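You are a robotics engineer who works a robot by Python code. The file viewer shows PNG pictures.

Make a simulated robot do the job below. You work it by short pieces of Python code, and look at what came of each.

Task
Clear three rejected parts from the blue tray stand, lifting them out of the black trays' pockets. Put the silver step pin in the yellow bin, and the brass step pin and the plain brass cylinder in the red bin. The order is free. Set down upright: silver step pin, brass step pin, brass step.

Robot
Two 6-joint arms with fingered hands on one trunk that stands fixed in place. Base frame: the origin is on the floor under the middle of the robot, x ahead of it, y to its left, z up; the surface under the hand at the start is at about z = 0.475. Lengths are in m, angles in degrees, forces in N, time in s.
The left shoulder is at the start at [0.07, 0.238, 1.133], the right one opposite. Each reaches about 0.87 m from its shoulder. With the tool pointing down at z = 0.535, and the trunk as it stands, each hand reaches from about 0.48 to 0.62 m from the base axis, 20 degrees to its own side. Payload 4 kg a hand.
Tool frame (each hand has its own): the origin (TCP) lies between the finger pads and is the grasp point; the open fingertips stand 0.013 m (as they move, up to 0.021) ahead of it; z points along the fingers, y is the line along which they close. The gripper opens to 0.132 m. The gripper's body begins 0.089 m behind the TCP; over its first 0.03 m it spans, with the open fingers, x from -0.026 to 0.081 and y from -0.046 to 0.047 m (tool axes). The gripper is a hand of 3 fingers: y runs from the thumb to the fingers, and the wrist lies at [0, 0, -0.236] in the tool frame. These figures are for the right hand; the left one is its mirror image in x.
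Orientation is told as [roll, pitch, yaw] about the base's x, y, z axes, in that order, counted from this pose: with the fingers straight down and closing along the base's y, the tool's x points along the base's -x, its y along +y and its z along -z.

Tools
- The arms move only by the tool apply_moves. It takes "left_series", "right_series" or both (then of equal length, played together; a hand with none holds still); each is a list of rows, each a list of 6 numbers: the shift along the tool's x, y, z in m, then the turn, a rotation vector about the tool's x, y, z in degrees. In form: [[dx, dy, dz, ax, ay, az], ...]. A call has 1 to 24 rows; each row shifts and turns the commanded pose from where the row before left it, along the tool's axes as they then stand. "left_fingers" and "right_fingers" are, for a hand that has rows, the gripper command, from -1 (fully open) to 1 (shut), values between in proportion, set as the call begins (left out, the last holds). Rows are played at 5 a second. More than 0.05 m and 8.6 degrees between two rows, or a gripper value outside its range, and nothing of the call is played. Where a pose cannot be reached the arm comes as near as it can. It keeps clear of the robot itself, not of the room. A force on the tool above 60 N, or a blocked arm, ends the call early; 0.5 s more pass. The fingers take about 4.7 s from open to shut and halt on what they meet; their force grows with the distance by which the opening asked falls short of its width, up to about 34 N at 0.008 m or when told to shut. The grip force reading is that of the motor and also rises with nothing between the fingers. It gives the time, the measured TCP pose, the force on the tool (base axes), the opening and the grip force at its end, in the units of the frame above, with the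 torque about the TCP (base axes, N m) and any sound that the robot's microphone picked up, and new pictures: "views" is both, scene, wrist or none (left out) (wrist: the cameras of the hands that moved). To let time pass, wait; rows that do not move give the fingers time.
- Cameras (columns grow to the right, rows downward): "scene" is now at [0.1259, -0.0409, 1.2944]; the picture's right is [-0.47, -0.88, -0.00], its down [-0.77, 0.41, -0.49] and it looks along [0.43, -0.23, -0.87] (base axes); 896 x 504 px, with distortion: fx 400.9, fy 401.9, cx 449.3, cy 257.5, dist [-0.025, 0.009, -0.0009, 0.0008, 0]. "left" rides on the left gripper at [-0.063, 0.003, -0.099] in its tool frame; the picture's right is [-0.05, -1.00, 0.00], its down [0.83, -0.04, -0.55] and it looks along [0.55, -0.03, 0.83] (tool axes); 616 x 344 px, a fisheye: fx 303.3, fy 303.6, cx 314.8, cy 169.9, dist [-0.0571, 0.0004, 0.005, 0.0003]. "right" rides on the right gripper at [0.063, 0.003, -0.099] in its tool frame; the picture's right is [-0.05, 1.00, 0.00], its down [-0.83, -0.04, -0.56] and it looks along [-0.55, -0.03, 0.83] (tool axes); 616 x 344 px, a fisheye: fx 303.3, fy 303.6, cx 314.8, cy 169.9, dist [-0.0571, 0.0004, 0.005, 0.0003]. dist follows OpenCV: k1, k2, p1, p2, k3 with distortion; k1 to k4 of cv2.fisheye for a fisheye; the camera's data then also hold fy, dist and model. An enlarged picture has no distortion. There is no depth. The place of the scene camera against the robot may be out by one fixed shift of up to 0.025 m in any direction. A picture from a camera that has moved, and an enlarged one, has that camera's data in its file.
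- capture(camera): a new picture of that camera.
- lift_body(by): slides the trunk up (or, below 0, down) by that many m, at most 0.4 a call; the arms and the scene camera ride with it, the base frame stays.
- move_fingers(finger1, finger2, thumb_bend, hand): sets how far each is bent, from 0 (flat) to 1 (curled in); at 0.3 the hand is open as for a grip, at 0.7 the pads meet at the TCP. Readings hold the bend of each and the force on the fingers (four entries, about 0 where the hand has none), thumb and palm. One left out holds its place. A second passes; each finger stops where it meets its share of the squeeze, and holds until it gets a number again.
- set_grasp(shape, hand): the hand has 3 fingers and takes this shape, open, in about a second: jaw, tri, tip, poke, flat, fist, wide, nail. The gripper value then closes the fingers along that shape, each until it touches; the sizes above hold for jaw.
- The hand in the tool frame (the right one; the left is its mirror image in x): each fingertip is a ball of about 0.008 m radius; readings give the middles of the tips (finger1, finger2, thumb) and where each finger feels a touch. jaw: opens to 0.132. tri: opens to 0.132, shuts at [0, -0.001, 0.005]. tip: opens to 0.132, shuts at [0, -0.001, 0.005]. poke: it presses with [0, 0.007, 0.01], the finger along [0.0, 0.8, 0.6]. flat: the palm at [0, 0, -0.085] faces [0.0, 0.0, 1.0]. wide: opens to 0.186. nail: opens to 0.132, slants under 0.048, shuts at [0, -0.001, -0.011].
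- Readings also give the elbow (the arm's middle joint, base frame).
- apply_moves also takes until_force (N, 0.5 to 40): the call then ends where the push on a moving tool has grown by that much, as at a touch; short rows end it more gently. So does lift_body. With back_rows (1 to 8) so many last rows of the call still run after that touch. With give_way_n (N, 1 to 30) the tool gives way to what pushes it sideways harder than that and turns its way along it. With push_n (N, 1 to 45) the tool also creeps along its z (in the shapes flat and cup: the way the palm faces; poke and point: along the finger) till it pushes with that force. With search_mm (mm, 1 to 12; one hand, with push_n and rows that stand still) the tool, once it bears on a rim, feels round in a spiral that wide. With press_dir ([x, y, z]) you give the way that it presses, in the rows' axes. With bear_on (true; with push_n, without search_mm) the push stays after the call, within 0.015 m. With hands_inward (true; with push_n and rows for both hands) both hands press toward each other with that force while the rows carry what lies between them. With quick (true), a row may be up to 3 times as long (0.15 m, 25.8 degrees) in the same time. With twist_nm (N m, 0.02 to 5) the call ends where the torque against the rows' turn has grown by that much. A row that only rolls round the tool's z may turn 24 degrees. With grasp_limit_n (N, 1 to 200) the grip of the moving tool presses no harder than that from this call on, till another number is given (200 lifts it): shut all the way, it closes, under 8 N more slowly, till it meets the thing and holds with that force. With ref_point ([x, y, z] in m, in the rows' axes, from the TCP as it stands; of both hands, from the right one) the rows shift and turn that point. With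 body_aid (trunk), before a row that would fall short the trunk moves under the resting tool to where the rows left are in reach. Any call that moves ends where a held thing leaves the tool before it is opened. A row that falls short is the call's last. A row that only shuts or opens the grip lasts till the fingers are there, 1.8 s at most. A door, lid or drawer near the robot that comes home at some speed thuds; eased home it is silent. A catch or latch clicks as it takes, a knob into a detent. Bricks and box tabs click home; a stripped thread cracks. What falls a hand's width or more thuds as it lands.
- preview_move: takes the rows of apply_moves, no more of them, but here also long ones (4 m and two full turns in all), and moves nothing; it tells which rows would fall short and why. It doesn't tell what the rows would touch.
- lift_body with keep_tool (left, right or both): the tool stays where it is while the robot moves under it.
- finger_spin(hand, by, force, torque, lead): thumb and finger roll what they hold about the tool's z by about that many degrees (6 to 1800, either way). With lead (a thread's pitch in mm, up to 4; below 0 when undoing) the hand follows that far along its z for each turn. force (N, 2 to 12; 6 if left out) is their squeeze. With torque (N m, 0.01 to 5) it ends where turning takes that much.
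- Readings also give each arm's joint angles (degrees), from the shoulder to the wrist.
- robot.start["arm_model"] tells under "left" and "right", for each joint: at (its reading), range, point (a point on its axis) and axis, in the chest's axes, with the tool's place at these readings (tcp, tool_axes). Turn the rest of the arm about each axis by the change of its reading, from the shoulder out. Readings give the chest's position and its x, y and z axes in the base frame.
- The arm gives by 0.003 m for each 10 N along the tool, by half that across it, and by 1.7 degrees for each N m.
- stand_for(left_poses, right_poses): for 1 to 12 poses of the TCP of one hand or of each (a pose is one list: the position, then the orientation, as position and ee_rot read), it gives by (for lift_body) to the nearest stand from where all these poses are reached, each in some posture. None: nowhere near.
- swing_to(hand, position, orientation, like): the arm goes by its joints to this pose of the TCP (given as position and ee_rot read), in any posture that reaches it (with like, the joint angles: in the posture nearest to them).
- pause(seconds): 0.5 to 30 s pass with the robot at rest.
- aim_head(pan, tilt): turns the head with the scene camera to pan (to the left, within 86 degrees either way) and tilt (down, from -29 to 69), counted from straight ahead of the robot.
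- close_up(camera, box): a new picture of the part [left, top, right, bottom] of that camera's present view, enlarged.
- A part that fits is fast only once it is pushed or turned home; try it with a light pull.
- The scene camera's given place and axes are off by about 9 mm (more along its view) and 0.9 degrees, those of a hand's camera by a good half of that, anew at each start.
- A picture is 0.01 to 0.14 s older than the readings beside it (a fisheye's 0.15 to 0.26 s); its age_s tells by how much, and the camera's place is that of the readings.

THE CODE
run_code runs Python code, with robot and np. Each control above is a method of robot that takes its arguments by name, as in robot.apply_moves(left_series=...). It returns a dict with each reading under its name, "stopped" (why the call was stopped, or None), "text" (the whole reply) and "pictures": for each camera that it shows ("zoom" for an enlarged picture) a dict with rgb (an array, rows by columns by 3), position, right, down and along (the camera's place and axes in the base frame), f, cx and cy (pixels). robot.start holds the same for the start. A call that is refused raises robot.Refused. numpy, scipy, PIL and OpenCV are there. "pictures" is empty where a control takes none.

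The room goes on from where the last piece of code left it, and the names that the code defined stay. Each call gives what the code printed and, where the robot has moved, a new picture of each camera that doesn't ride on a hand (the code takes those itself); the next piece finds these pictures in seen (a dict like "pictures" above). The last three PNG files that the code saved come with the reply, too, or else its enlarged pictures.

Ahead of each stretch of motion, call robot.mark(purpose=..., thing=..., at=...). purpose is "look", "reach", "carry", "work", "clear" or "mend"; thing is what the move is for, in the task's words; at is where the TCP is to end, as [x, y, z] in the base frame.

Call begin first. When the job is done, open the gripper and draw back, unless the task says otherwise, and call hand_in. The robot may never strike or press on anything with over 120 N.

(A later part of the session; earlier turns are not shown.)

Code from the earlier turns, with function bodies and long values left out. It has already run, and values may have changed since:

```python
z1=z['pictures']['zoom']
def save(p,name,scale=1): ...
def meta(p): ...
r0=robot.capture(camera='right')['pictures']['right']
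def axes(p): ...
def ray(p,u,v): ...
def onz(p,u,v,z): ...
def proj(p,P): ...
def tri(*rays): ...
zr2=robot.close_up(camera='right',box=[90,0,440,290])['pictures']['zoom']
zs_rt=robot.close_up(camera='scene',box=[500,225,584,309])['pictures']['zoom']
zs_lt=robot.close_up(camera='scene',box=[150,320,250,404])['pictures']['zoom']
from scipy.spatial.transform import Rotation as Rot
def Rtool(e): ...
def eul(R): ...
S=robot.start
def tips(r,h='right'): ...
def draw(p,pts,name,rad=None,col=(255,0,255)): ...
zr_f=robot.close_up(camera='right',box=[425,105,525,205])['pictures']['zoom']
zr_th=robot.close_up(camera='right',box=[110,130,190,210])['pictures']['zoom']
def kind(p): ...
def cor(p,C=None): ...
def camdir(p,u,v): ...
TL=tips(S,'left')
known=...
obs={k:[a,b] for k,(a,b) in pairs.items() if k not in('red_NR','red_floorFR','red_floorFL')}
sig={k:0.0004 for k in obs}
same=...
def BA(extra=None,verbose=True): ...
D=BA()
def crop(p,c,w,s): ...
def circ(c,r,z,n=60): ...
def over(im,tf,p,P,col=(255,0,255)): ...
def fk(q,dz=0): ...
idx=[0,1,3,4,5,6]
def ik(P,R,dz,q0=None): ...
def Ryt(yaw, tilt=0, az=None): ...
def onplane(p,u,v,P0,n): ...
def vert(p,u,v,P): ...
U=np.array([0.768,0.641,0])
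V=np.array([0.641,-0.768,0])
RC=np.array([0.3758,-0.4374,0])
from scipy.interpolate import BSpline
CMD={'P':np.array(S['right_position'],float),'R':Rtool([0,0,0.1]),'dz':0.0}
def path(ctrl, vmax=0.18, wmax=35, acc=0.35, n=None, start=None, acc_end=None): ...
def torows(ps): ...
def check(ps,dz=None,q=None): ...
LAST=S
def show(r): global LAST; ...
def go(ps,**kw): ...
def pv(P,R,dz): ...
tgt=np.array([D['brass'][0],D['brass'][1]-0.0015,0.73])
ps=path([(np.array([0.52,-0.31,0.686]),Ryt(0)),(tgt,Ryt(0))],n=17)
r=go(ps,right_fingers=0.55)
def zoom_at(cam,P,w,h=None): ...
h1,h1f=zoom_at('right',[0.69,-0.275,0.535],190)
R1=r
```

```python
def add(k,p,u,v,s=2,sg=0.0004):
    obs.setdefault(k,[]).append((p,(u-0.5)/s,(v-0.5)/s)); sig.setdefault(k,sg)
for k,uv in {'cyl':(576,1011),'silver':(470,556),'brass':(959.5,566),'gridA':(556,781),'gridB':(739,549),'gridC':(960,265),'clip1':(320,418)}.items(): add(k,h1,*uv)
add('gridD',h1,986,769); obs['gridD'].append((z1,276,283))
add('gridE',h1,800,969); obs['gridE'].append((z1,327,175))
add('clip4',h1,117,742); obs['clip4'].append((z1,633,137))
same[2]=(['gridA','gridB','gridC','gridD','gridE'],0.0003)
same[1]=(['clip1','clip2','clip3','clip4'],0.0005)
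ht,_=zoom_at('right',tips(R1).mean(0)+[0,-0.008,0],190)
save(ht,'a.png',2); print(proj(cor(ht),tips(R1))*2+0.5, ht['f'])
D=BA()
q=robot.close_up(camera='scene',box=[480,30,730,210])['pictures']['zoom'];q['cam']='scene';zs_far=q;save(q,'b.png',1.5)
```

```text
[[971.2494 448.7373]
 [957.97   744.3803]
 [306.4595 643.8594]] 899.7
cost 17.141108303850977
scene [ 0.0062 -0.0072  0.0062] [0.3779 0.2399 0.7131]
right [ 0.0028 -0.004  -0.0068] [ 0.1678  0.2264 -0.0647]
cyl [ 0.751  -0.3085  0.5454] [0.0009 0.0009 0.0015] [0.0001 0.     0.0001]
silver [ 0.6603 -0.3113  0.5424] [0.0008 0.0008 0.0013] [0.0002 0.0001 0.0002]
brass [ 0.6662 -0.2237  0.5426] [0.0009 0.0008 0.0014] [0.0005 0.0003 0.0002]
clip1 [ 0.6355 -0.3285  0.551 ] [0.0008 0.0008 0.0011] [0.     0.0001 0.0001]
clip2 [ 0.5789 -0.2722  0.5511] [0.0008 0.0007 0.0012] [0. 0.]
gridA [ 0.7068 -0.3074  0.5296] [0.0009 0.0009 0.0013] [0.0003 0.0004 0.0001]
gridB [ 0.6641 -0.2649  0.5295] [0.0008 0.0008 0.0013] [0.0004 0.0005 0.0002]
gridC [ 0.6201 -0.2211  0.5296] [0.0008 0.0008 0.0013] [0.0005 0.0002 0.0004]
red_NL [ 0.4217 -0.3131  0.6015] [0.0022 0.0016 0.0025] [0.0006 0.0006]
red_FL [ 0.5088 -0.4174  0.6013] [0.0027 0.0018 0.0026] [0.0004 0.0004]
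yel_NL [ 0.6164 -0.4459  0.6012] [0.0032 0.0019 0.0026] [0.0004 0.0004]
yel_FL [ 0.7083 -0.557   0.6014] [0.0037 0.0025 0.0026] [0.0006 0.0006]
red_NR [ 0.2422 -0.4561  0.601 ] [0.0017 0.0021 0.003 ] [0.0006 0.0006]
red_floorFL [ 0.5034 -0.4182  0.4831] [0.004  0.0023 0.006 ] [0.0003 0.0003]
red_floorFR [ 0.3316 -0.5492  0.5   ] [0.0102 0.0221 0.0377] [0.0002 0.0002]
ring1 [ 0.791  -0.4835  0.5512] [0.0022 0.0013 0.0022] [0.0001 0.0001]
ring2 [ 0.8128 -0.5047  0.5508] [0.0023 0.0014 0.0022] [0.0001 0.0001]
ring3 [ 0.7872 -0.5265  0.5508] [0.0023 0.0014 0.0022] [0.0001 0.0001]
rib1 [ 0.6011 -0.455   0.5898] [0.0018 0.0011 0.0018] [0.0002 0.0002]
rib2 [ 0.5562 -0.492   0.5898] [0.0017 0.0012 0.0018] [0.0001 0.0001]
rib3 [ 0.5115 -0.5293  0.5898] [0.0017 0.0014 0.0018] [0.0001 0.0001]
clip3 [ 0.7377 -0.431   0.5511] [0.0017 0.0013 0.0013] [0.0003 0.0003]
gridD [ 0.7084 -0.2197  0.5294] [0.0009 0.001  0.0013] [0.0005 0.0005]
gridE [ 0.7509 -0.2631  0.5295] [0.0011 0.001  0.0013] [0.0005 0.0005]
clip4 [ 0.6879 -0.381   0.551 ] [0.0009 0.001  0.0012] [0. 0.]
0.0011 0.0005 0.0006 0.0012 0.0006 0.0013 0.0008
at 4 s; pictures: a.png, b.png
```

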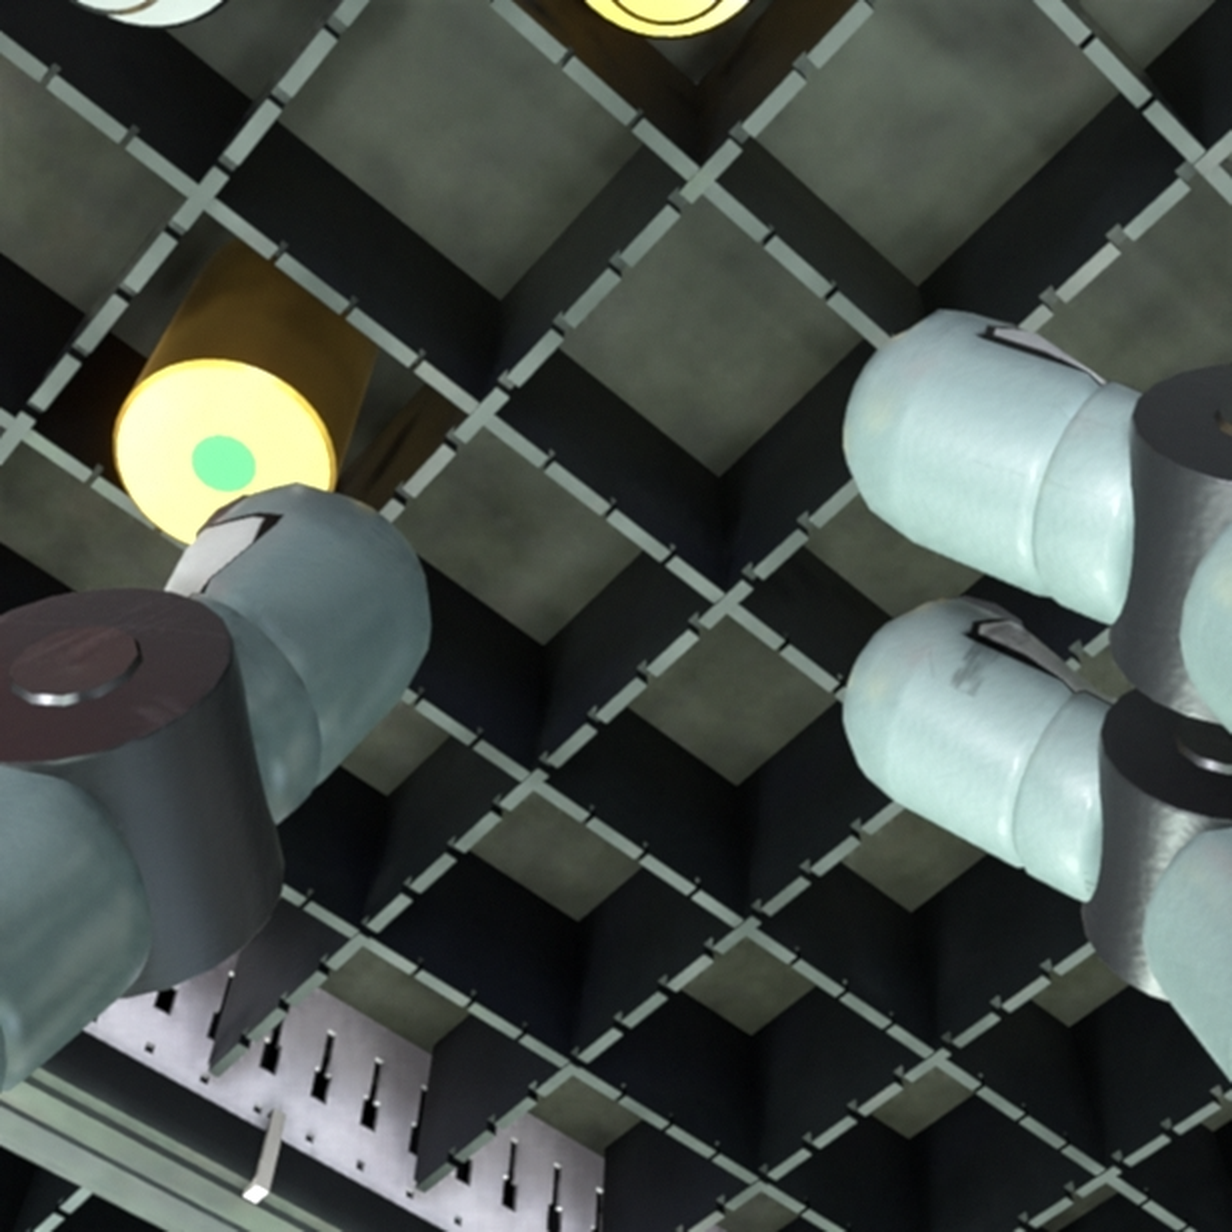

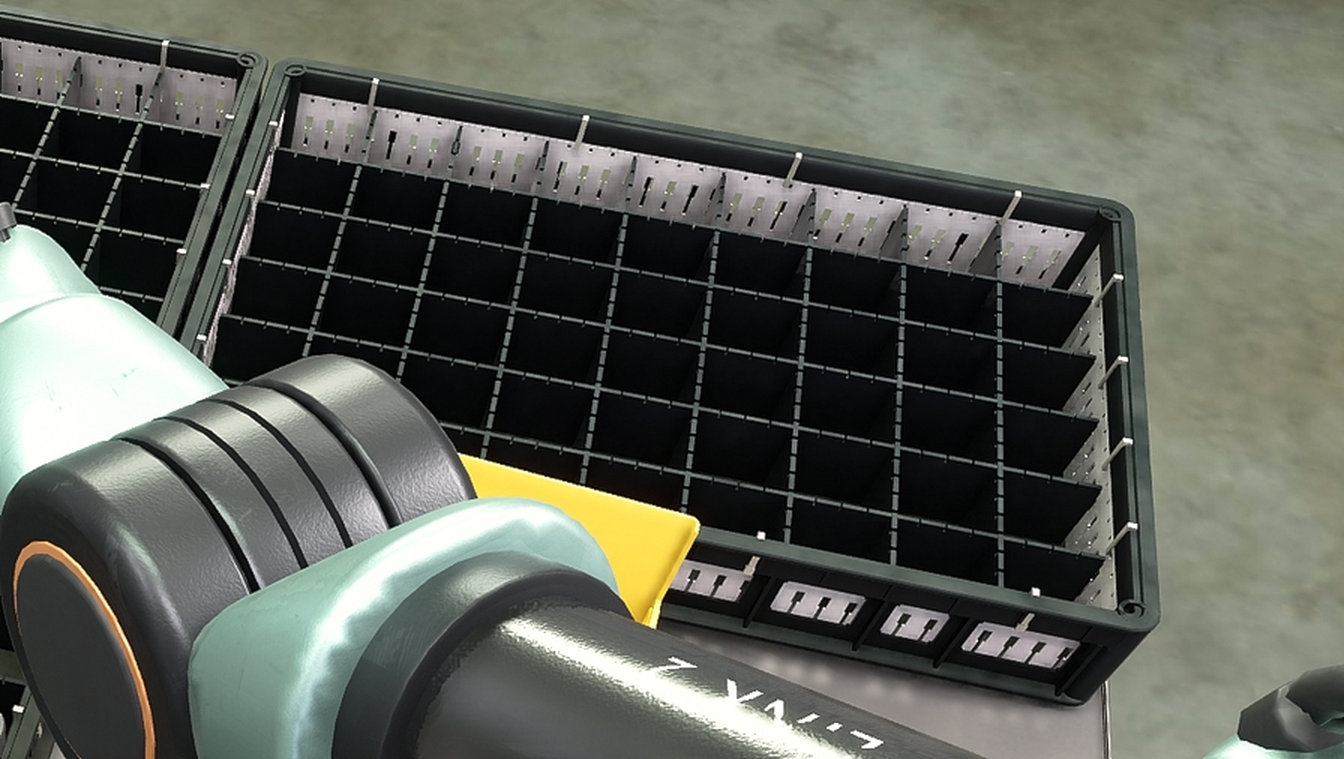

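```python
Rt=Rtool(R1['right_ee_rot'])
print('cam in tool',Rt.T@(h1['position']-np.array(R1['right_position'])), Rtool(S['right_ee_rot']).T@(r0['position']-np.array(S['right_position'])))
print(Rt.T@axes(h1)); print(Rtool(S['right_ee_rot']).T@axes(r0))
print('fk',fk(R1['right_joint angles'])[0],R1['right_position'],'start',fk(S['right_joint angles'])[0],S['right_position'])
print(R1['text'])
print('yel FR',onz(cor(zs_far),698/1.5,520/1.5,0.601))
for uv in [(497,298),(720,476),(545,645),(737,785)]:
    print(onz(cor(ht),uv[0]/2,uv[1]/2,0.480))
for uv in [(483,413),(727,601),(535,778),(748,925)]:
    print(onz(cor(ht),uv[0]/2,uv[1]/2,0.5295))
```

```text
cam in tool [ 0.063   0.0028 -0.0984] [ 0.0615  0.0023 -0.0993]
[[-0.0534 -0.8296 -0.5558]
 [ 0.9986 -0.0448 -0.0291]
 [-0.0008 -0.5566  0.8308]]
[[-0.0548 -0.8303 -0.5546]
 [ 0.9985 -0.046  -0.0297]
 [-0.0008 -0.5554  0.8316]]
fk [ 0.6659 -0.2246  0.7326] [0.6689, -0.2255, 0.7317] start [ 0.3166 -0.3943  0.6895] [0.3181, -0.3949, 0.688]
t: 4.0
left_position: [0.4329, 0.238, 0.6874]
left_ee_rot: [0.0, 0.1, 0.1]
left_wrist_force: [-0.9, 0.8, 0.0]
left_moment: [0.0, 0.01, -0.02]
left_finger_gap: 0.1319
left_gripper_force: 0.1
left_shape: jaw
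left_bend: [0.3, 0.3, 0.3]
left_finger forces: [0.0, 0.0, 0.0, 0.1, 0.0, 0.1]
left_fingertips: [[-0.0119, 0.0741, 0.0052], [0.012, 0.0746, 0.0049], [0.0001, -0.0748, 0.004]]
left_joint angles: [5.8, 0.0, 0.0, 109.7, -0.1, -115.4, 90.0]
left_elbow: [0.1318, 0.2365, 0.8162]
right_position: [0.6689, -0.2255, 0.7317]
right_ee_rot: [0.0, 0.2, 0.2]
right_wrist_force: [-0.5, 0.2, 0.0]
right_moment: [0.01, -0.02, 0.0]
right_finger_gap: 0.0293
right_gripper_force: 0.0
right_shape: jaw
right_bend: [0.61, 0.61, 0.61]
right_finger forces: [0.0, 0.0, 0.0, 0.1, 0.0, 0.1]
right_fingertips: [[0.0121, 0.0229, 0.0048], [-0.0124, 0.0228, 0.0043], [-0.0003, -0.0237, 0.0034]]
right_joint angles: [55.1, -1.2, 0.0, 39.4, -0.6, -94.5, -89.2]
right_elbow: [0.35, -0.2293, 0.973]
right joints allow a turn about the tool's z of: [260.0, -80.0]
trunk travel left (down, up): [-0.579, 0.361]
chest position: [0.003, 0.0002, 1.1329]
chest axes: [[1.0, 0.0, -0.0029], [0.0, 1.0, 0.0], [0.0029, 0.0, 1.0]]
head pan, tilt: [-28.3, 60.9]
yel FR [ 0.5321 -0.7043  0.601 ]
[ 0.7493 -0.2637  0.48  ]
[ 0.7942 -0.2182  0.48  ]
[ 0.8378 -0.2613  0.48  ]
[ 0.8825 -0.2169  0.48  ]
[ 0.7513 -0.2625  0.5295]
[ 0.7956 -0.218   0.5295]
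[ 0.8388 -0.2606  0.5295]
[ 0.8837 -0.216   0.5295]
at 4 s; pictures: none, as the robot has not moved
```

```python
T1=tips(R1)
known+= [(ht,481,214,T1[0],0.0007),(ht,475,354,T1[1],0.0007),(ht,158,300,T1[2],0.0007)]
def lift(by,**kw):
    r=robot.lift_body(by=by,**kw); show(r)
    CMD['dz']+=by
    if not kw.get('keep_tool'): CMD['P']=CMD['P']+[0,0,by]
    print('cmd',CMD['P'],r['trunk travel left (down, up)']); return r
R2=lift(-0.15)
h2,h2f=zoom_at('right',D['brass']+[0,0,0.015],230)
save(h2f,'a.png',2); save(h2,'b.png',2)
h2s,_=zoom_at('right',[0.70,-0.30,0.54],200); save(h2s,'c.png',2)
for k in ['cyl','silver','brass','gridA','gridB','gridC','gridD','gridE','clip1']: print(k,proj(cor(h2),D[k])*2+0.5,proj(cor(h2s),D[k])*2+0.5)
print(proj(cor(h2),tips(R2))*2+0.5,h2['f'])
print('cam in tool',Rtool(R2['right_ee_rot']).T@(h2['position']-np.array(R2['right_position'])),h2['position'],h1['position'])
```

```text
stopped None
t 6.3
right_position [0.6685, -0.2266, 0.5811]
right_ee_rot [0.0, 0.1, 0.2]
right_wrist_force [-0.3, 0.0, 0.1]
right_moment [-0.01, 0.04, -0.01]
right_finger_gap 0.0293
right_gripper_force 0.0
right_bend [0.61, 0.61, 0.61]
right_finger forces [0.0, 0.0, 0.0, 0.1, 0.1, 0.1]
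right_fingertips [[0.0121, 0.0229, 0.0048], [-0.0124, 0.0228, 0.0043], [-0.0003, -0.0237, 0.0034]]
right_joint angles [55.2, -1.1, 0.0, 39.3, -0.6, -94.3, -89.2]
chest position [0.0032, 0.0004, 0.9831]
cmd [ 0.6677 -0.2252  0.58  ] [-0.429, 0.511]
cyl [[  78.3792 1162.9384]] [[796.4892 879.2094]]
silver [[-158.76    586.4999]] [[572.8307 335.5403]]
brass [[624.9215 599.3907]] [[1311.9617  347.6982]]
gridA [[ 37.0157 855.0712]] [[757.4771 588.8438]]
gridB [[283.2918 552.8103]] [[989.7528 303.7659]]
gridC [[626.8658 130.9946]] [[1313.7954  -94.0705]]
gridD [[671.3157 837.1318]] [[1355.7185  571.9243]]
gridE [[ 402.1122 1072.7266]] [[1101.8186  794.126 ]]
clip1 [[-469.9696  398.4419]] [[279.3128 158.173 ]]
[[843.6095 651.938 ]
 [835.7324 878.1477]
 [338.9896 801.971 ]] 687.8
cam in tool [ 0.0623  0.0043 -0.0996] [ 0.6064 -0.2225  0.6808] [ 0.6062 -0.2229  0.8303]
at 6 s; pictures: scene, a.png, b.png, c.png
```

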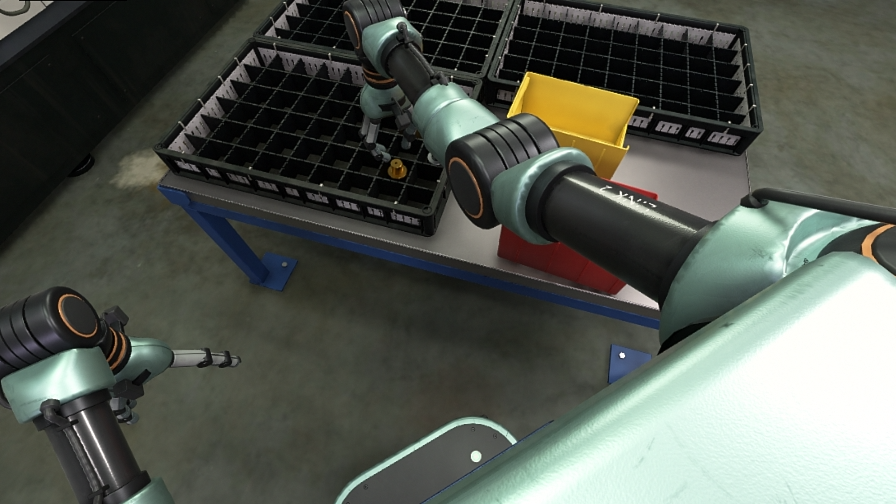

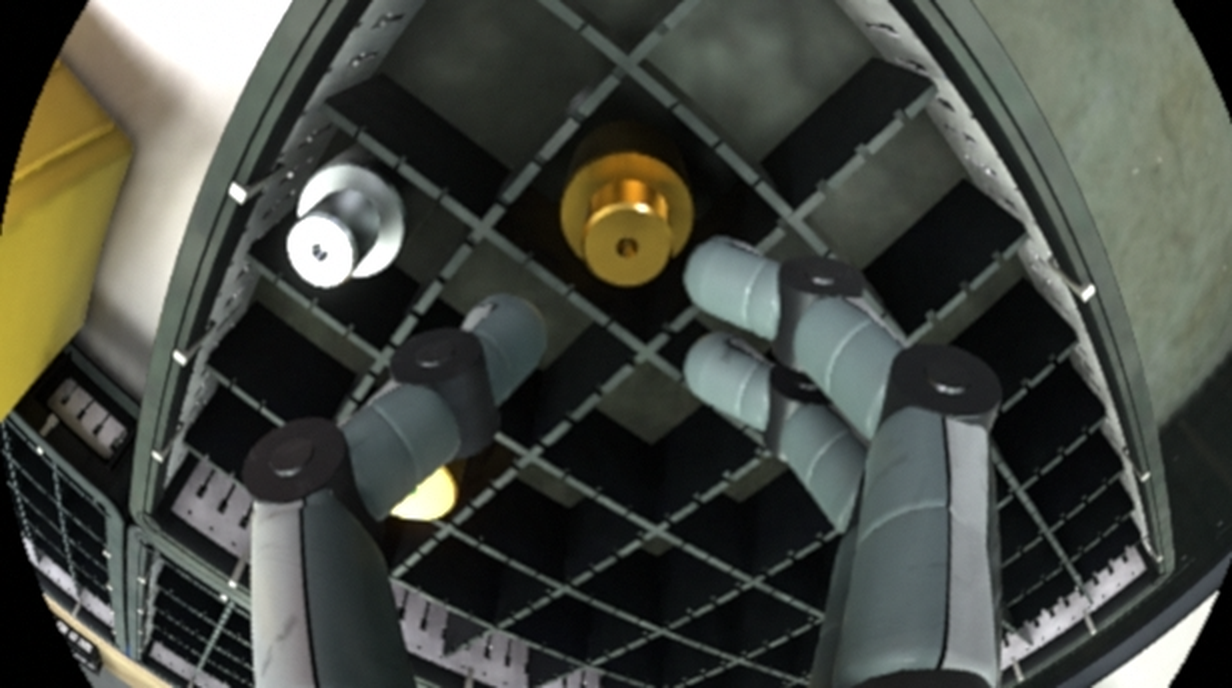

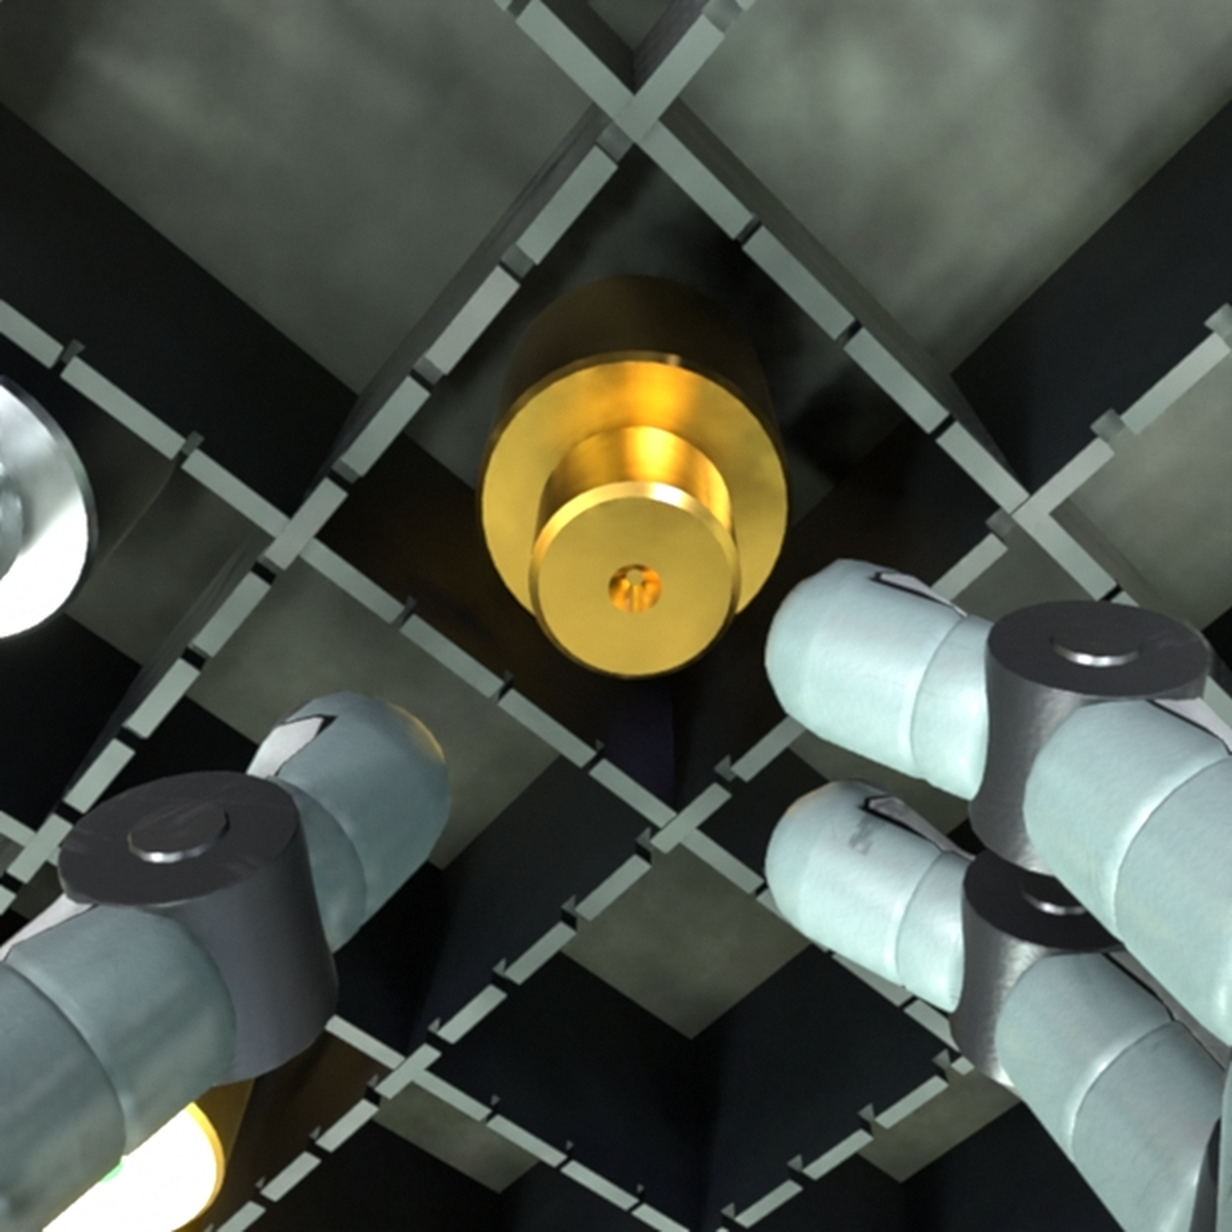

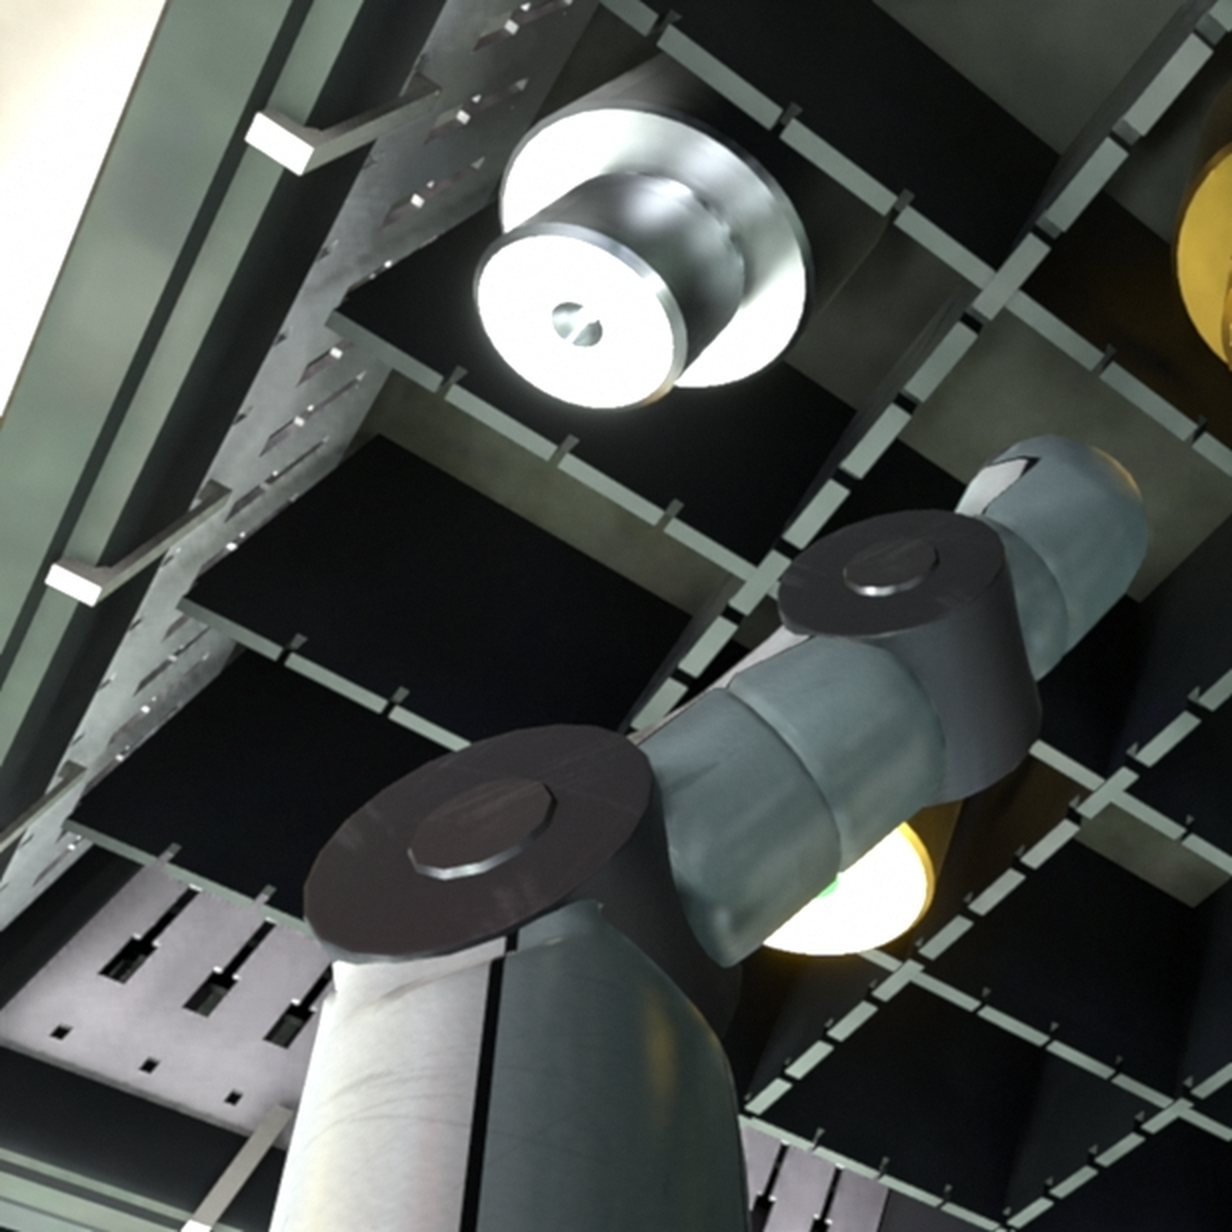

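```python
OFF=np.array([0.0626,0.003,-0.099])
RCT=np.array([[-0.054,-0.830,-0.555],[0.9986,-0.0454,-0.0294],[-0.0008,-0.556,0.8312]]);u_,_,vt_=np.linalg.svd(RCT);RCT=u_@vt_
def toolfrom(p):
    R=axes(p)@RCT.T; return p['position']-R@OFF,R
def tipsc(p,r):
    P,R=toolfrom(p); return P+np.array(r['right_fingertips'])@R.T
T0=tipsc(r0,S);T1=tipsc(ht,R1);T2=tipsc(h2,R2)
known=[(zr_f,255,234,T0[0],0.0007),(zr_f,196,427,T0[1],0.0007),(zr_th,371,317,T0[2],0.0007),
(zs_rt,441,378,T0[0],0.001),(zs_rt,393,311,T0[1],0.001),(zs_rt,831,127,T0[2],0.001),(zs_lt,655,249,TL[2],0.0015),
(ht,481,214,T1[0],0.0007),(ht,475,354,T1[1],0.0007),(ht,158,300,T1[2],0.0007),
(h2,858/2,650/2,T2[0],0.0007),(h2,848/2,864/2,T2[1],0.0007),(h2,362/2,779/2,T2[2],0.0007)]
for k,uv in {'brass':(635,587),'gridB':(295,537),'gridC':(645,111),'gridD':(680,823),'gridE':(409,1068)}.items(): add(k,h2,*uv)
for k,uv in {'silver':(577,324),'gridA':(762,579),'clip1':(281,143),'clip4':(74,584)}.items(): add(k,h2s,*uv)
D=BA()
print();print(toolfrom(h2)[0],eul(toolfrom(h2)[1]),toolfrom(h1)[0],toolfrom(r0)[0])
print('brass in tool',toolfrom(h2)[1].T@(onz(cor(h2),317.25,293.25,D['brass'][2])-toolfrom(h2)[0]))
q=robot.close_up(camera='scene',box=[490,60,680,200])['pictures']['zoom'];q['cam']='scene';zs_y2=q;save(q,'b.png',1.5)
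q=robot.close_up(camera='scene',box=[350,110,450,194])['pictures']['zoom'];q['cam']='scene';zs_h=q
draw(cor(q),np.vstack([T2,D['brass']]),'a.png',0.008)
```

```text
cost 32.825619982523975
scene [ 0.0079 -0.0109  0.0061] [0.1263 0.109  0.6433]
right [ 0.0015 -0.0016 -0.0072] [0.5766 0.5936 0.1377]
cyl [ 0.7513 -0.3078  0.5443] [0.0008 0.0005 0.0011] [0.0001 0.0001 0.0001]
silver [ 0.6601 -0.3106  0.5422] [0.0007 0.0005 0.001 ] [0.0002 0.0003 0.0002 0.0003]
brass [ 0.666  -0.2229  0.5427] [0.0007 0.0004 0.0011] [0.0004 0.0002 0.0001 0.0001]
clip1 [ 0.6352 -0.3279  0.5511] [0.0007 0.0005 0.001 ] [0.0002 0.0002 0.0003 0.0004]
clip2 [ 0.5788 -0.2716  0.5514] [0.0008 0.0005 0.001 ] [0.0001 0.0001]
gridA [ 0.7064 -0.3066  0.5294] [0.0008 0.0005 0.001 ] [0.0003 0.0005 0.0003 0.0002]
gridB [ 0.6638 -0.264   0.5294] [0.0007 0.0005 0.001 ] [0.0002 0.0007 0.0001 0.0006]
gridC [ 0.6198 -0.22    0.5296] [0.0007 0.0005 0.001 ] [0.0003 0.0005 0.0004 0.0008]
red_NL [ 0.4227 -0.313   0.601 ] [0.0023 0.0017 0.0026] [0.0004 0.0004]
red_FL [ 0.5096 -0.4173  0.6005] [0.0027 0.0018 0.0026] [0.0004 0.0004]
yel_NL [ 0.617  -0.4456  0.6001] [0.0032 0.0019 0.0025] [0.0003 0.0003]
yel_FL [ 0.7085 -0.5563  0.5999] [0.0037 0.0024 0.0025] [0.0004 0.0004]
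red_NR [ 0.2428 -0.4569  0.6002] [0.0016 0.0021 0.0029] [0.0005 0.0005]
red_floorFL [ 0.5031 -0.4172  0.4832] [0.004  0.0022 0.006 ] [0.0006 0.0006]
red_floorFR [ 0.331  -0.547   0.5029] [0.0098 0.0212 0.0367] [0.0001 0.0001]
ring1 [ 0.793  -0.4833  0.5478] [0.0023 0.0012 0.0018] [0.0002 0.0002]
ring2 [ 0.8148 -0.5045  0.5473] [0.0024 0.0012 0.0018] [0.0004 0.0004]
ring3 [ 0.7892 -0.5264  0.5473] [0.0023 0.0013 0.0018] [0.0002 0.0002]
rib1 [ 0.602  -0.4548  0.5884] [0.0018 0.001  0.0016] [0.0001 0.0001]
rib2 [ 0.5572 -0.4919  0.5884] [0.0017 0.0012 0.0016] [0.0002 0.0002]
rib3 [ 0.5125 -0.5294  0.5884] [0.0016 0.0014 0.0016] [0.0002 0.0002]
clip3 [ 0.7366 -0.4298  0.5511] [0.0016 0.001  0.0011] [0.0005 0.0005]
gridD [ 0.7079 -0.2186  0.5293] [0.0009 0.0005 0.0011] [0.0006 0.0002 0.0005]
gridE [ 0.7509 -0.2621  0.5294] [0.0009 0.0005 0.001 ] [0.0005 0.0009 0.0004]
clip4 [ 0.6875 -0.38    0.5513] [0.0008 0.0007 0.001 ] [0.0003 0.0002 0.0002]
0.0018 0.0015 0.0004 0.0009 0.0004 0.0016 0.0005 0.001 0.0007 0.0011 0.001 0.0006 0.0012 
[ 0.6688 -0.2253  0.5817] [0.0349 0.1055 0.1328] [ 0.6685 -0.2256  0.7311] [ 0.3192 -0.3956  0.6883]
brass in tool [0.0028 0.0025 0.039 ]
at 6 s; pictures: b.png, a.png
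```

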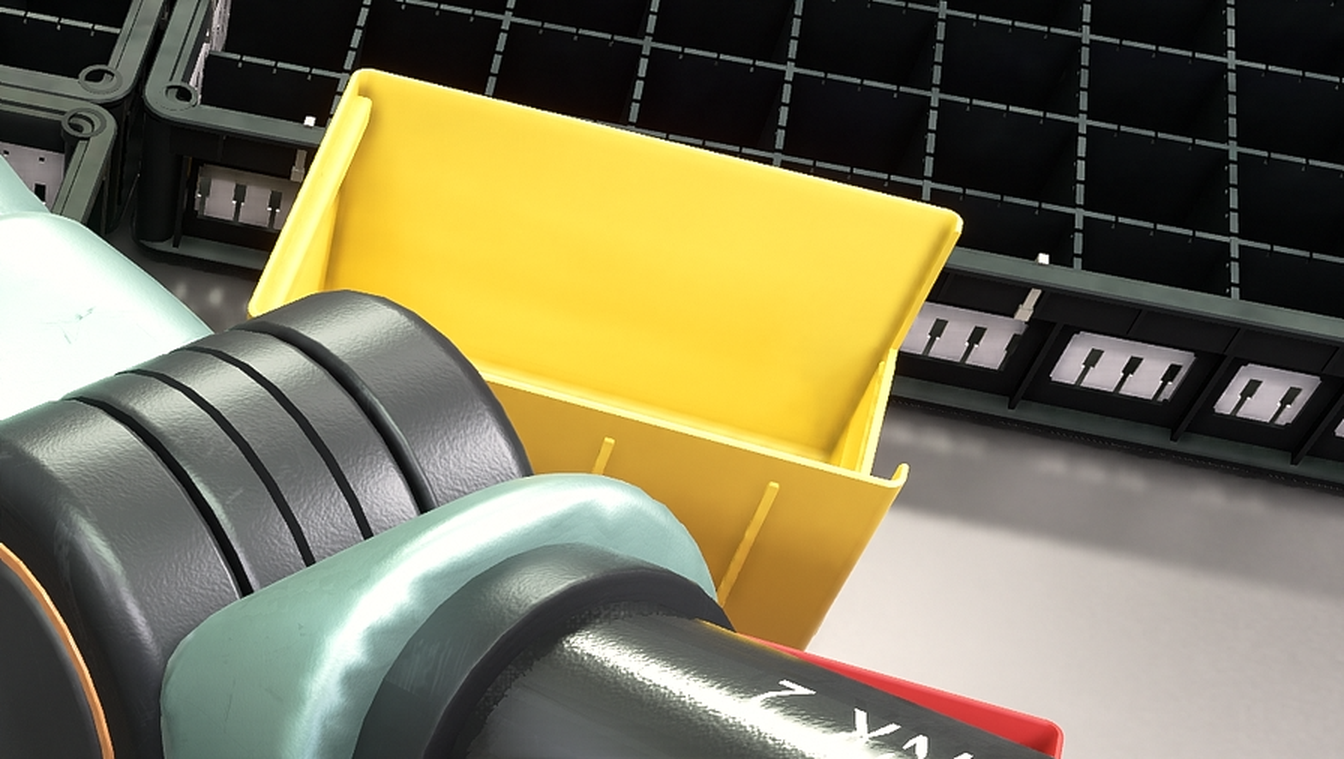

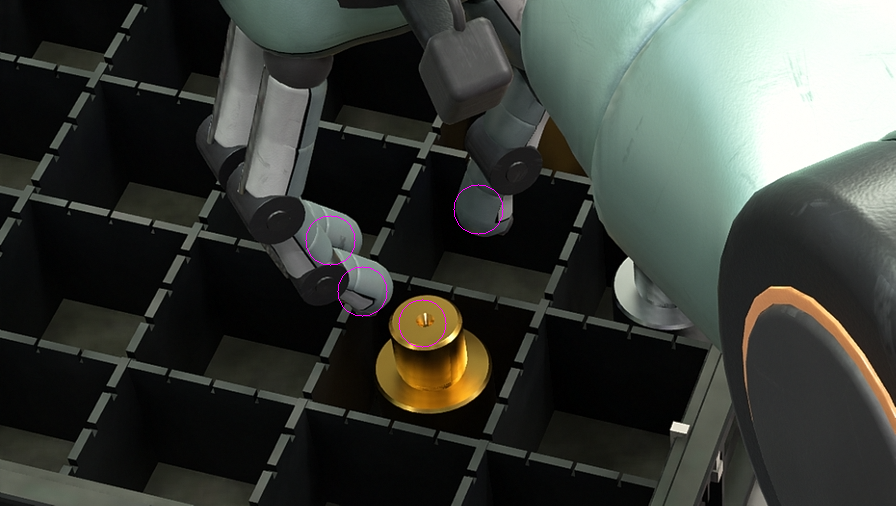

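```python
YEL={k:onz(cor(zs_y2),u/1.5,v/1.5,0.600) for k,(u,v) in {'FL':(357,70),'FR':(963,216),'NR':(897,488),'NL':(248,312)}.items()}
print(YEL,np.mean(list(YEL.values()),0))
P=CMD['P']+[-0.0028,0.001,-0.042]
ps=path([(P+[0,0,0.028],Ryt(0)),(P,Ryt(0))],vmax=0.025)
r=go(ps,until_force=5)
if not r['stopped']:
    r=go([(CMD['P'],CMD['R'])]*3,right_fingers=1.0)
h3,h3f=zoom_at('right',D['brass'],230); save(h3,'a.png',1.5)
print(toolfrom(h3)[0])
```

```text
{'FL': array([ 0.7108, -0.5564,  0.6   ]), 'FR': array([ 0.5321, -0.7053,  0.6   ]), 'NR': array([ 0.4394, -0.5925,  0.6   ]), 'NL': array([ 0.6184, -0.446 ,  0.6   ])} [ 0.5752 -0.575   0.6   ]
stopped None
t 9.1
right_position [0.6645, -0.2242, 0.5393]
right_ee_rot [0.1, 0.1, 0.2]
right_wrist_force [0.3, 0.2, 0.3]
right_moment [0.01, -0.02, -0.01]
right_finger_gap 0.0297
right_gripper_force 0.1
right_bend [0.61, 0.61, 0.61]
right_finger forces [0.0, 0.0, 0.0, 0.0, 0.0, 0.0]
right_fingertips [[0.0121, 0.0229, 0.0048], [-0.0124, 0.0228, 0.0043], [-0.0003, -0.0237, 0.0034]]
right_joint angles [55.2, -1.3, 0.0, 31.9, -0.7, -87.0, -89.0]
chest position [0.0034, 0.0004, 0.983]
* right joints allow a turn about the tool's z of [260.0, -80.0]
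cmd [ 0.6649 -0.2242  0.538 ] [0. 0. 0.]
stopped None
t 11.0
right_position [0.6644, -0.2244, 0.539]
right_ee_rot [0.1, 0.2, 0.2]
right_wrist_force [0.3, -0.5, 0.6]
right_moment [0.03, -0.02, 0.02]
right_finger_gap 0.0152
right_gripper_force 33.6
right_bend [0.67, 0.66, 0.65]
right_finger forces [16.9, 17.8, 0.0, 0.0, 32.9, 0.0]
right_fingertips [[0.0119, 0.0132, 0.0049], [-0.0123, 0.0133, 0.0046], [-0.0003, -0.0169, 0.0031]]
right_joint angles [55.2, -1.2, 0.0, 31.8, -0.6, -87.0, -89.1]
chest position [0.0034, 0.0003, 0.983]
* left_mean force [-0.02, -0.09, 0.06]
* right_mean force [-0.32, -0.46, 0.22]
* right_touch [[0.0077, 0.0103, 0.0045], [-0.0097, 0.0114, 0.0049], [-0.0001, -0.0095, 0.0032]]
* right joints allow a turn about the tool's z of [260.0, -80.0]
cmd [ 0.6649 -0.2242  0.538 ] [0. 0. 0.]
[ 0.6651 -0.2232  0.5395]
at 11 s; pictures: scene, a.png
```

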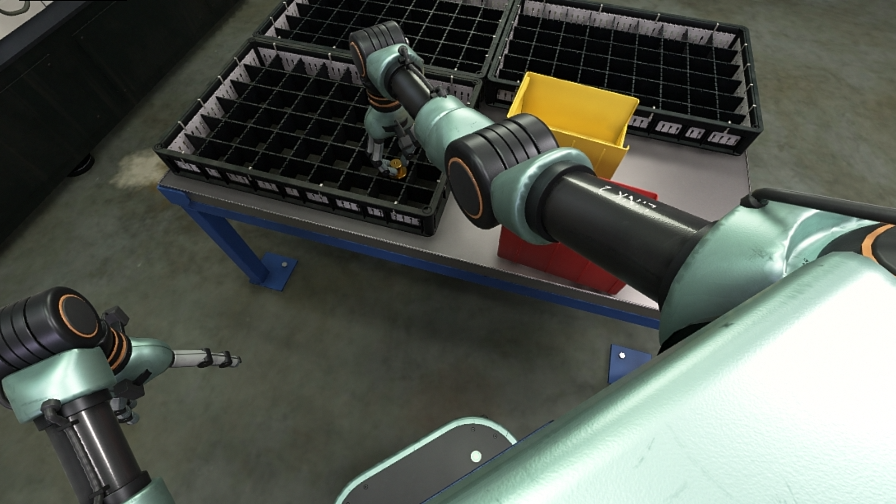

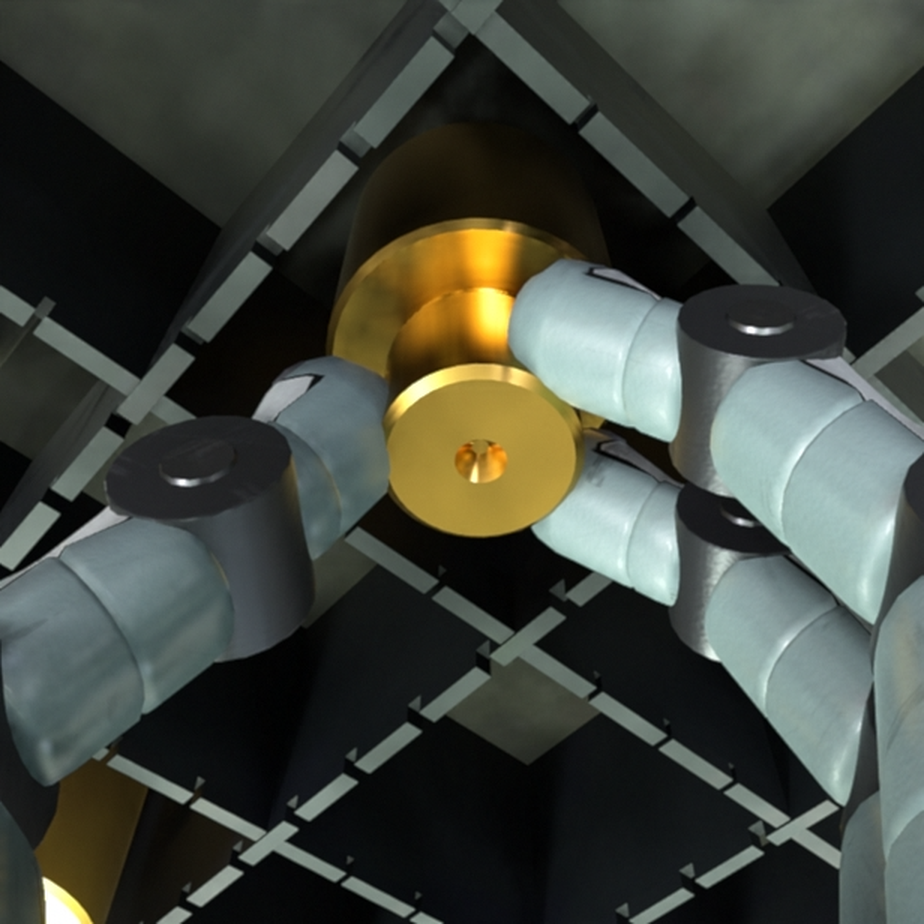

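```python
def intool(p,u,v,x):
    P,R=toolfrom(p); o,d=ray(cor(p),u,v); o=R.T@(o-P); d=R.T@d
    return o+d*(x-o[0])/d[0]
print('gap .029',intool(h2f,950/2,373/2,0.0235),intool(h2,1097/2,645/2,0.0225),intool(h2s,483/2,826/2,0.0115),intool(h2,178/2,830/2,0.0105))
print('gap .132',intool(zr_f,487,515,0.0235),intool(zr_f,367,258,0.0225),intool(r0,252/2,466/2,0.0115),intool(zr_th,226,373,0.0105))
print('gap .015',intool(h3,763/1.5,312/1.5,0.0225),intool(h3,197/1.5,460/1.5,0.0105))
print('disk edges',intool(h2s,306/2,890/2,0.0105),intool(h2s,652/2,780/2,0.0105),intool(h2,60/2,860/2,0.0095),intool(h2,298/2,815/2,0.0095))
# red front wall top: line seen in two views
o1,d1=ray(cor(zr2),417,446);_,d2=ray(cor(zr2),522,378);n=np.cross(d1,d2)
for uv in [(245,20),(172,215)]:
    X=onplane(zs_rt,*uv,o1,n);print('front top',X,(X-RC)@U,(X-RC)@V)
for nm,uv in {'NR':(272,118),'FR':(131,320),'FL':(412,502),'NL':(553,418)}.items():
    X=onz(cor(zr2),*uv,0.600);print('red rim',nm,X,round((X-RC)@U,4),round((X-RC)@V,4))
for nm,uv in {'FR':(234,261),'FL':(413,406),'NL':(493,348)}.items():
    X=onz(cor(zr2),*uv,0.479);print('red floor',nm,X,round((X-RC)@U,4),round((X-RC)@V,4))
for uv in [(340,190),(490,345),(200,366),(330,448)]:
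    X=onz(cor(zr2),*uv,0.600);print('red rim side',round((X-RC)@U,4),round((X-RC)@V,4))
print('tray floor',vert(h2,693/2,1039/2,D['gridD']+[0.0866-0.002,0.0015,0]), vert(h2,693/2,1039/2,onz(cor(ht),727/2,601/2,0.5294)-[0.002,0,0]))
```

```text
gap .029 [ 0.0235  0.0452 -0.048 ] [ 0.0225  0.0355 -0.0181] [ 0.0115 -0.0496 -0.0463] [ 0.0105 -0.0322 -0.0178]
gap .132 [ 0.0235  0.0545 -0.0535] [ 0.0225  0.0662 -0.0228] [ 0.0115 -0.0568 -0.0489] [ 0.0105 -0.0699 -0.0182]
gap .015 [ 0.0225  0.0287 -0.0158] [ 0.0105 -0.0256 -0.0178]
disk edges [ 0.0105 -0.0588 -0.05  ] [ 0.0105 -0.0414 -0.0417] [ 0.0095 -0.0409 -0.0196] [ 0.0095 -0.0238 -0.015 ]
front top [ 0.5053 -0.4079  0.5376] 0.11834141646091095 0.060312834960928534
front top [ 0.4465 -0.3383  0.5413] 0.11780287823383388 -0.030827627286063513
red rim NR [ 0.2436 -0.457   0.6   ] -0.1141 -0.0697
red rim FR [ 0.3349 -0.5654  0.6   ] -0.1135 0.0721
red rim FL [ 0.5103 -0.4153  0.6   ] 0.1175 0.0692
red rim NL [ 0.424 -0.31   0.6  ] 0.1187 -0.0669
red floor FR [ 0.3374 -0.5598  0.479 ] -0.1079 0.0693
red floor FL [ 0.5059 -0.4173  0.479 ] 0.1128 0.0679
red floor NL [ 0.4362 -0.3322  0.479 ] 0.1139 -0.0421
red rim side -0.0757 -0.0694
red rim side 0.0416 -0.0703
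red rim side -0.0705 0.0725
red rim side 0.0307 0.0696
tray floor (array([ 0.7925, -0.217 ,  0.4816]), [0.00013891525678908227, 0.0001389152567891474]) (array([ 0.7935, -0.2169,  0.4805]), [3.9258635803044114e-05, 3.925863580306956e-05])
at 11 s; pictures: none, as the robot has not moved
```

```python
def red(u,v,z): return RC+U*u+V*v+[0,0,z]
PB=red(-0.028,0.012,0.536)
G=CMD['P'].copy()
up=G+[0,0,0.06]
ctrl=[(G+[0,0,0.10],Ryt(0)),(np.array([0.56,-0.29,0.637]),Ryt(-15,15,-12)),(red(0.11,0.006,0.63),Ryt(-30,14,-20)),(red(-0.028,0.012,0.612),Ryt(-35)),(red(-0.028,0.012,0.55),Ryt(-35))]
ps2=path(ctrl,vmax=0.16,start=(up,Ryt(0)),acc=0.3,acc_end=0.12)
print(len(ps2));check(ps2)
robot.mark(purpose='carry',thing='brass step pin',at=[float(a) for a in PB])
r=go(path([(up,Ryt(0))],vmax=0.08,acc=0.2))
h4,h4f=zoom_at('right',D['brass']+[0,0,0.06],230); save(h4,'a.png',1.5)
print(toolfrom(h4)[0])
print(robot.preview_move(right_series=torows(ps2))['text'])
```

```text
19
[ 0.6645 -0.2245  0.6046] [-0.  -0.1 -0.1] [ 55.  -1.  44.  -1. -99. -89.] 0.0
[ 0.6585 -0.2282  0.621 ] [-0.1 -0.9 -0.9] [  52.   -1.   51.   -1. -103.  -88.] 0.0
[ 0.6375 -0.2414  0.6347] [-0.2 -3.9 -3.9] [  45.    0.   67.   -0. -108.  -86.] 0.0
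[ 0.6112 -0.2579  0.6375] [-0.1 -7.7 -7.6] [  38.    2.   81.    1. -111.  -83.] 0.0
[ 0.5851 -0.275   0.637 ] [  0.2 -10.9 -11.4] [  31.    5.   92.    3. -112.  -79.] 0.0
[ 0.5597 -0.293   0.6362] [  0.7 -13.1 -15.3] [  25.    9.  100.    6. -112.  -75.] 0.0
[ 0.5349 -0.312   0.635 ] [  1.2 -14.2 -19.1] [  21.   13.  106.   11. -112.  -69.] 0.0
[ 0.5109 -0.3318  0.6334] [  1.7 -14.4 -22.9] [  16.   19.  111.   17. -112.  -62.] 0.0
[ 0.4872 -0.3521  0.6313] [  2.  -13.7 -26.3] [  12.   26.  114.   24. -111.  -55.] 0.0
[ 0.4638 -0.3725  0.6287] [  2.1 -12.2 -28.9] [   8.   35.  116.   33. -109.  -48.] 0.0
[ 0.4406 -0.3931  0.6255] [  1.9 -10.1 -30.9] [   3.   44.  117.   42. -104.  -41.] 0.0
[ 0.4176 -0.4139  0.6218] [  1.5  -7.5 -32.3] [ -2.  55. 117.  52. -98. -36.] 0.0
[ 0.3958 -0.4338  0.6158] [  0.9  -4.5 -33.4] [ -9.  67. 117.  62. -89. -32.] 0.0
[ 0.379  -0.4491  0.6039] [  0.5  -2.3 -34.2] [-16.  76. 115.  69. -80. -31.] 0.0
[ 0.3687 -0.4585  0.5879] [  0.2  -0.9 -34.7] [-20.  77. 113.  70. -76. -32.] 0.0
[ 0.364  -0.4627  0.5725] [  0.1  -0.3 -34.9] [-19.  74. 111.  68. -77. -34.] 0.0
[ 0.3624 -0.4642  0.5606] [  0.   -0.1 -35. ] [-19.  70. 110.  65. -79. -36.] 0.0
[ 0.362  -0.4645  0.5531] [  0.  -0. -35.] [-18.  67. 109.  63. -80. -37.] 0.0
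[ 0.362  -0.4646  0.55  ] [  0.   0. -35.] [-18.  66. 109.  62. -81. -38.] 0.0
stopped None
t 12.6
right_position [0.6646, -0.2247, 0.6007]
right_ee_rot [0.1, 0.2, 0.2]
right_wrist_force [-0.1, -0.6, -5.6]
right_moment [-0.01, -0.01, 0.0]
right_finger_gap 0.0153
right_gripper_force 33.9
right_bend [0.67, 0.66, 0.65]
right_finger forces [17.2, 19.2, 0.1, 0.1, 32.1, 0.0]
right_fingertips [[0.0119, 0.0132, 0.0049], [-0.0124, 0.0147, 0.005], [-0.0003, -0.0148, 0.0027]]
right_joint angles [53.8, -1.3, 0.0, 45.6, -0.8, -99.4, -89.1]
chest position [0.0038, 0.0003, 0.9834]
* right_touch [[0.008, 0.0104, 0.0053], [-0.009, 0.0108, 0.0045], [-0.0003, -0.0099, 0.0028]]
* right joints allow a turn about the tool's z of [260.0, -80.0]
cmd [ 0.6649 -0.2242  0.598 ] [0. 0. 0.]
[ 0.6648 -0.2241  0.5999]
every row is in reach
right fingertips at the last pose, as now bent (base frame): [[0.36, -0.447, 0.547], [0.381, -0.459, 0.547], [0.354, -0.477, 0.549]]
at 13 s; pictures: scene, a.png
```

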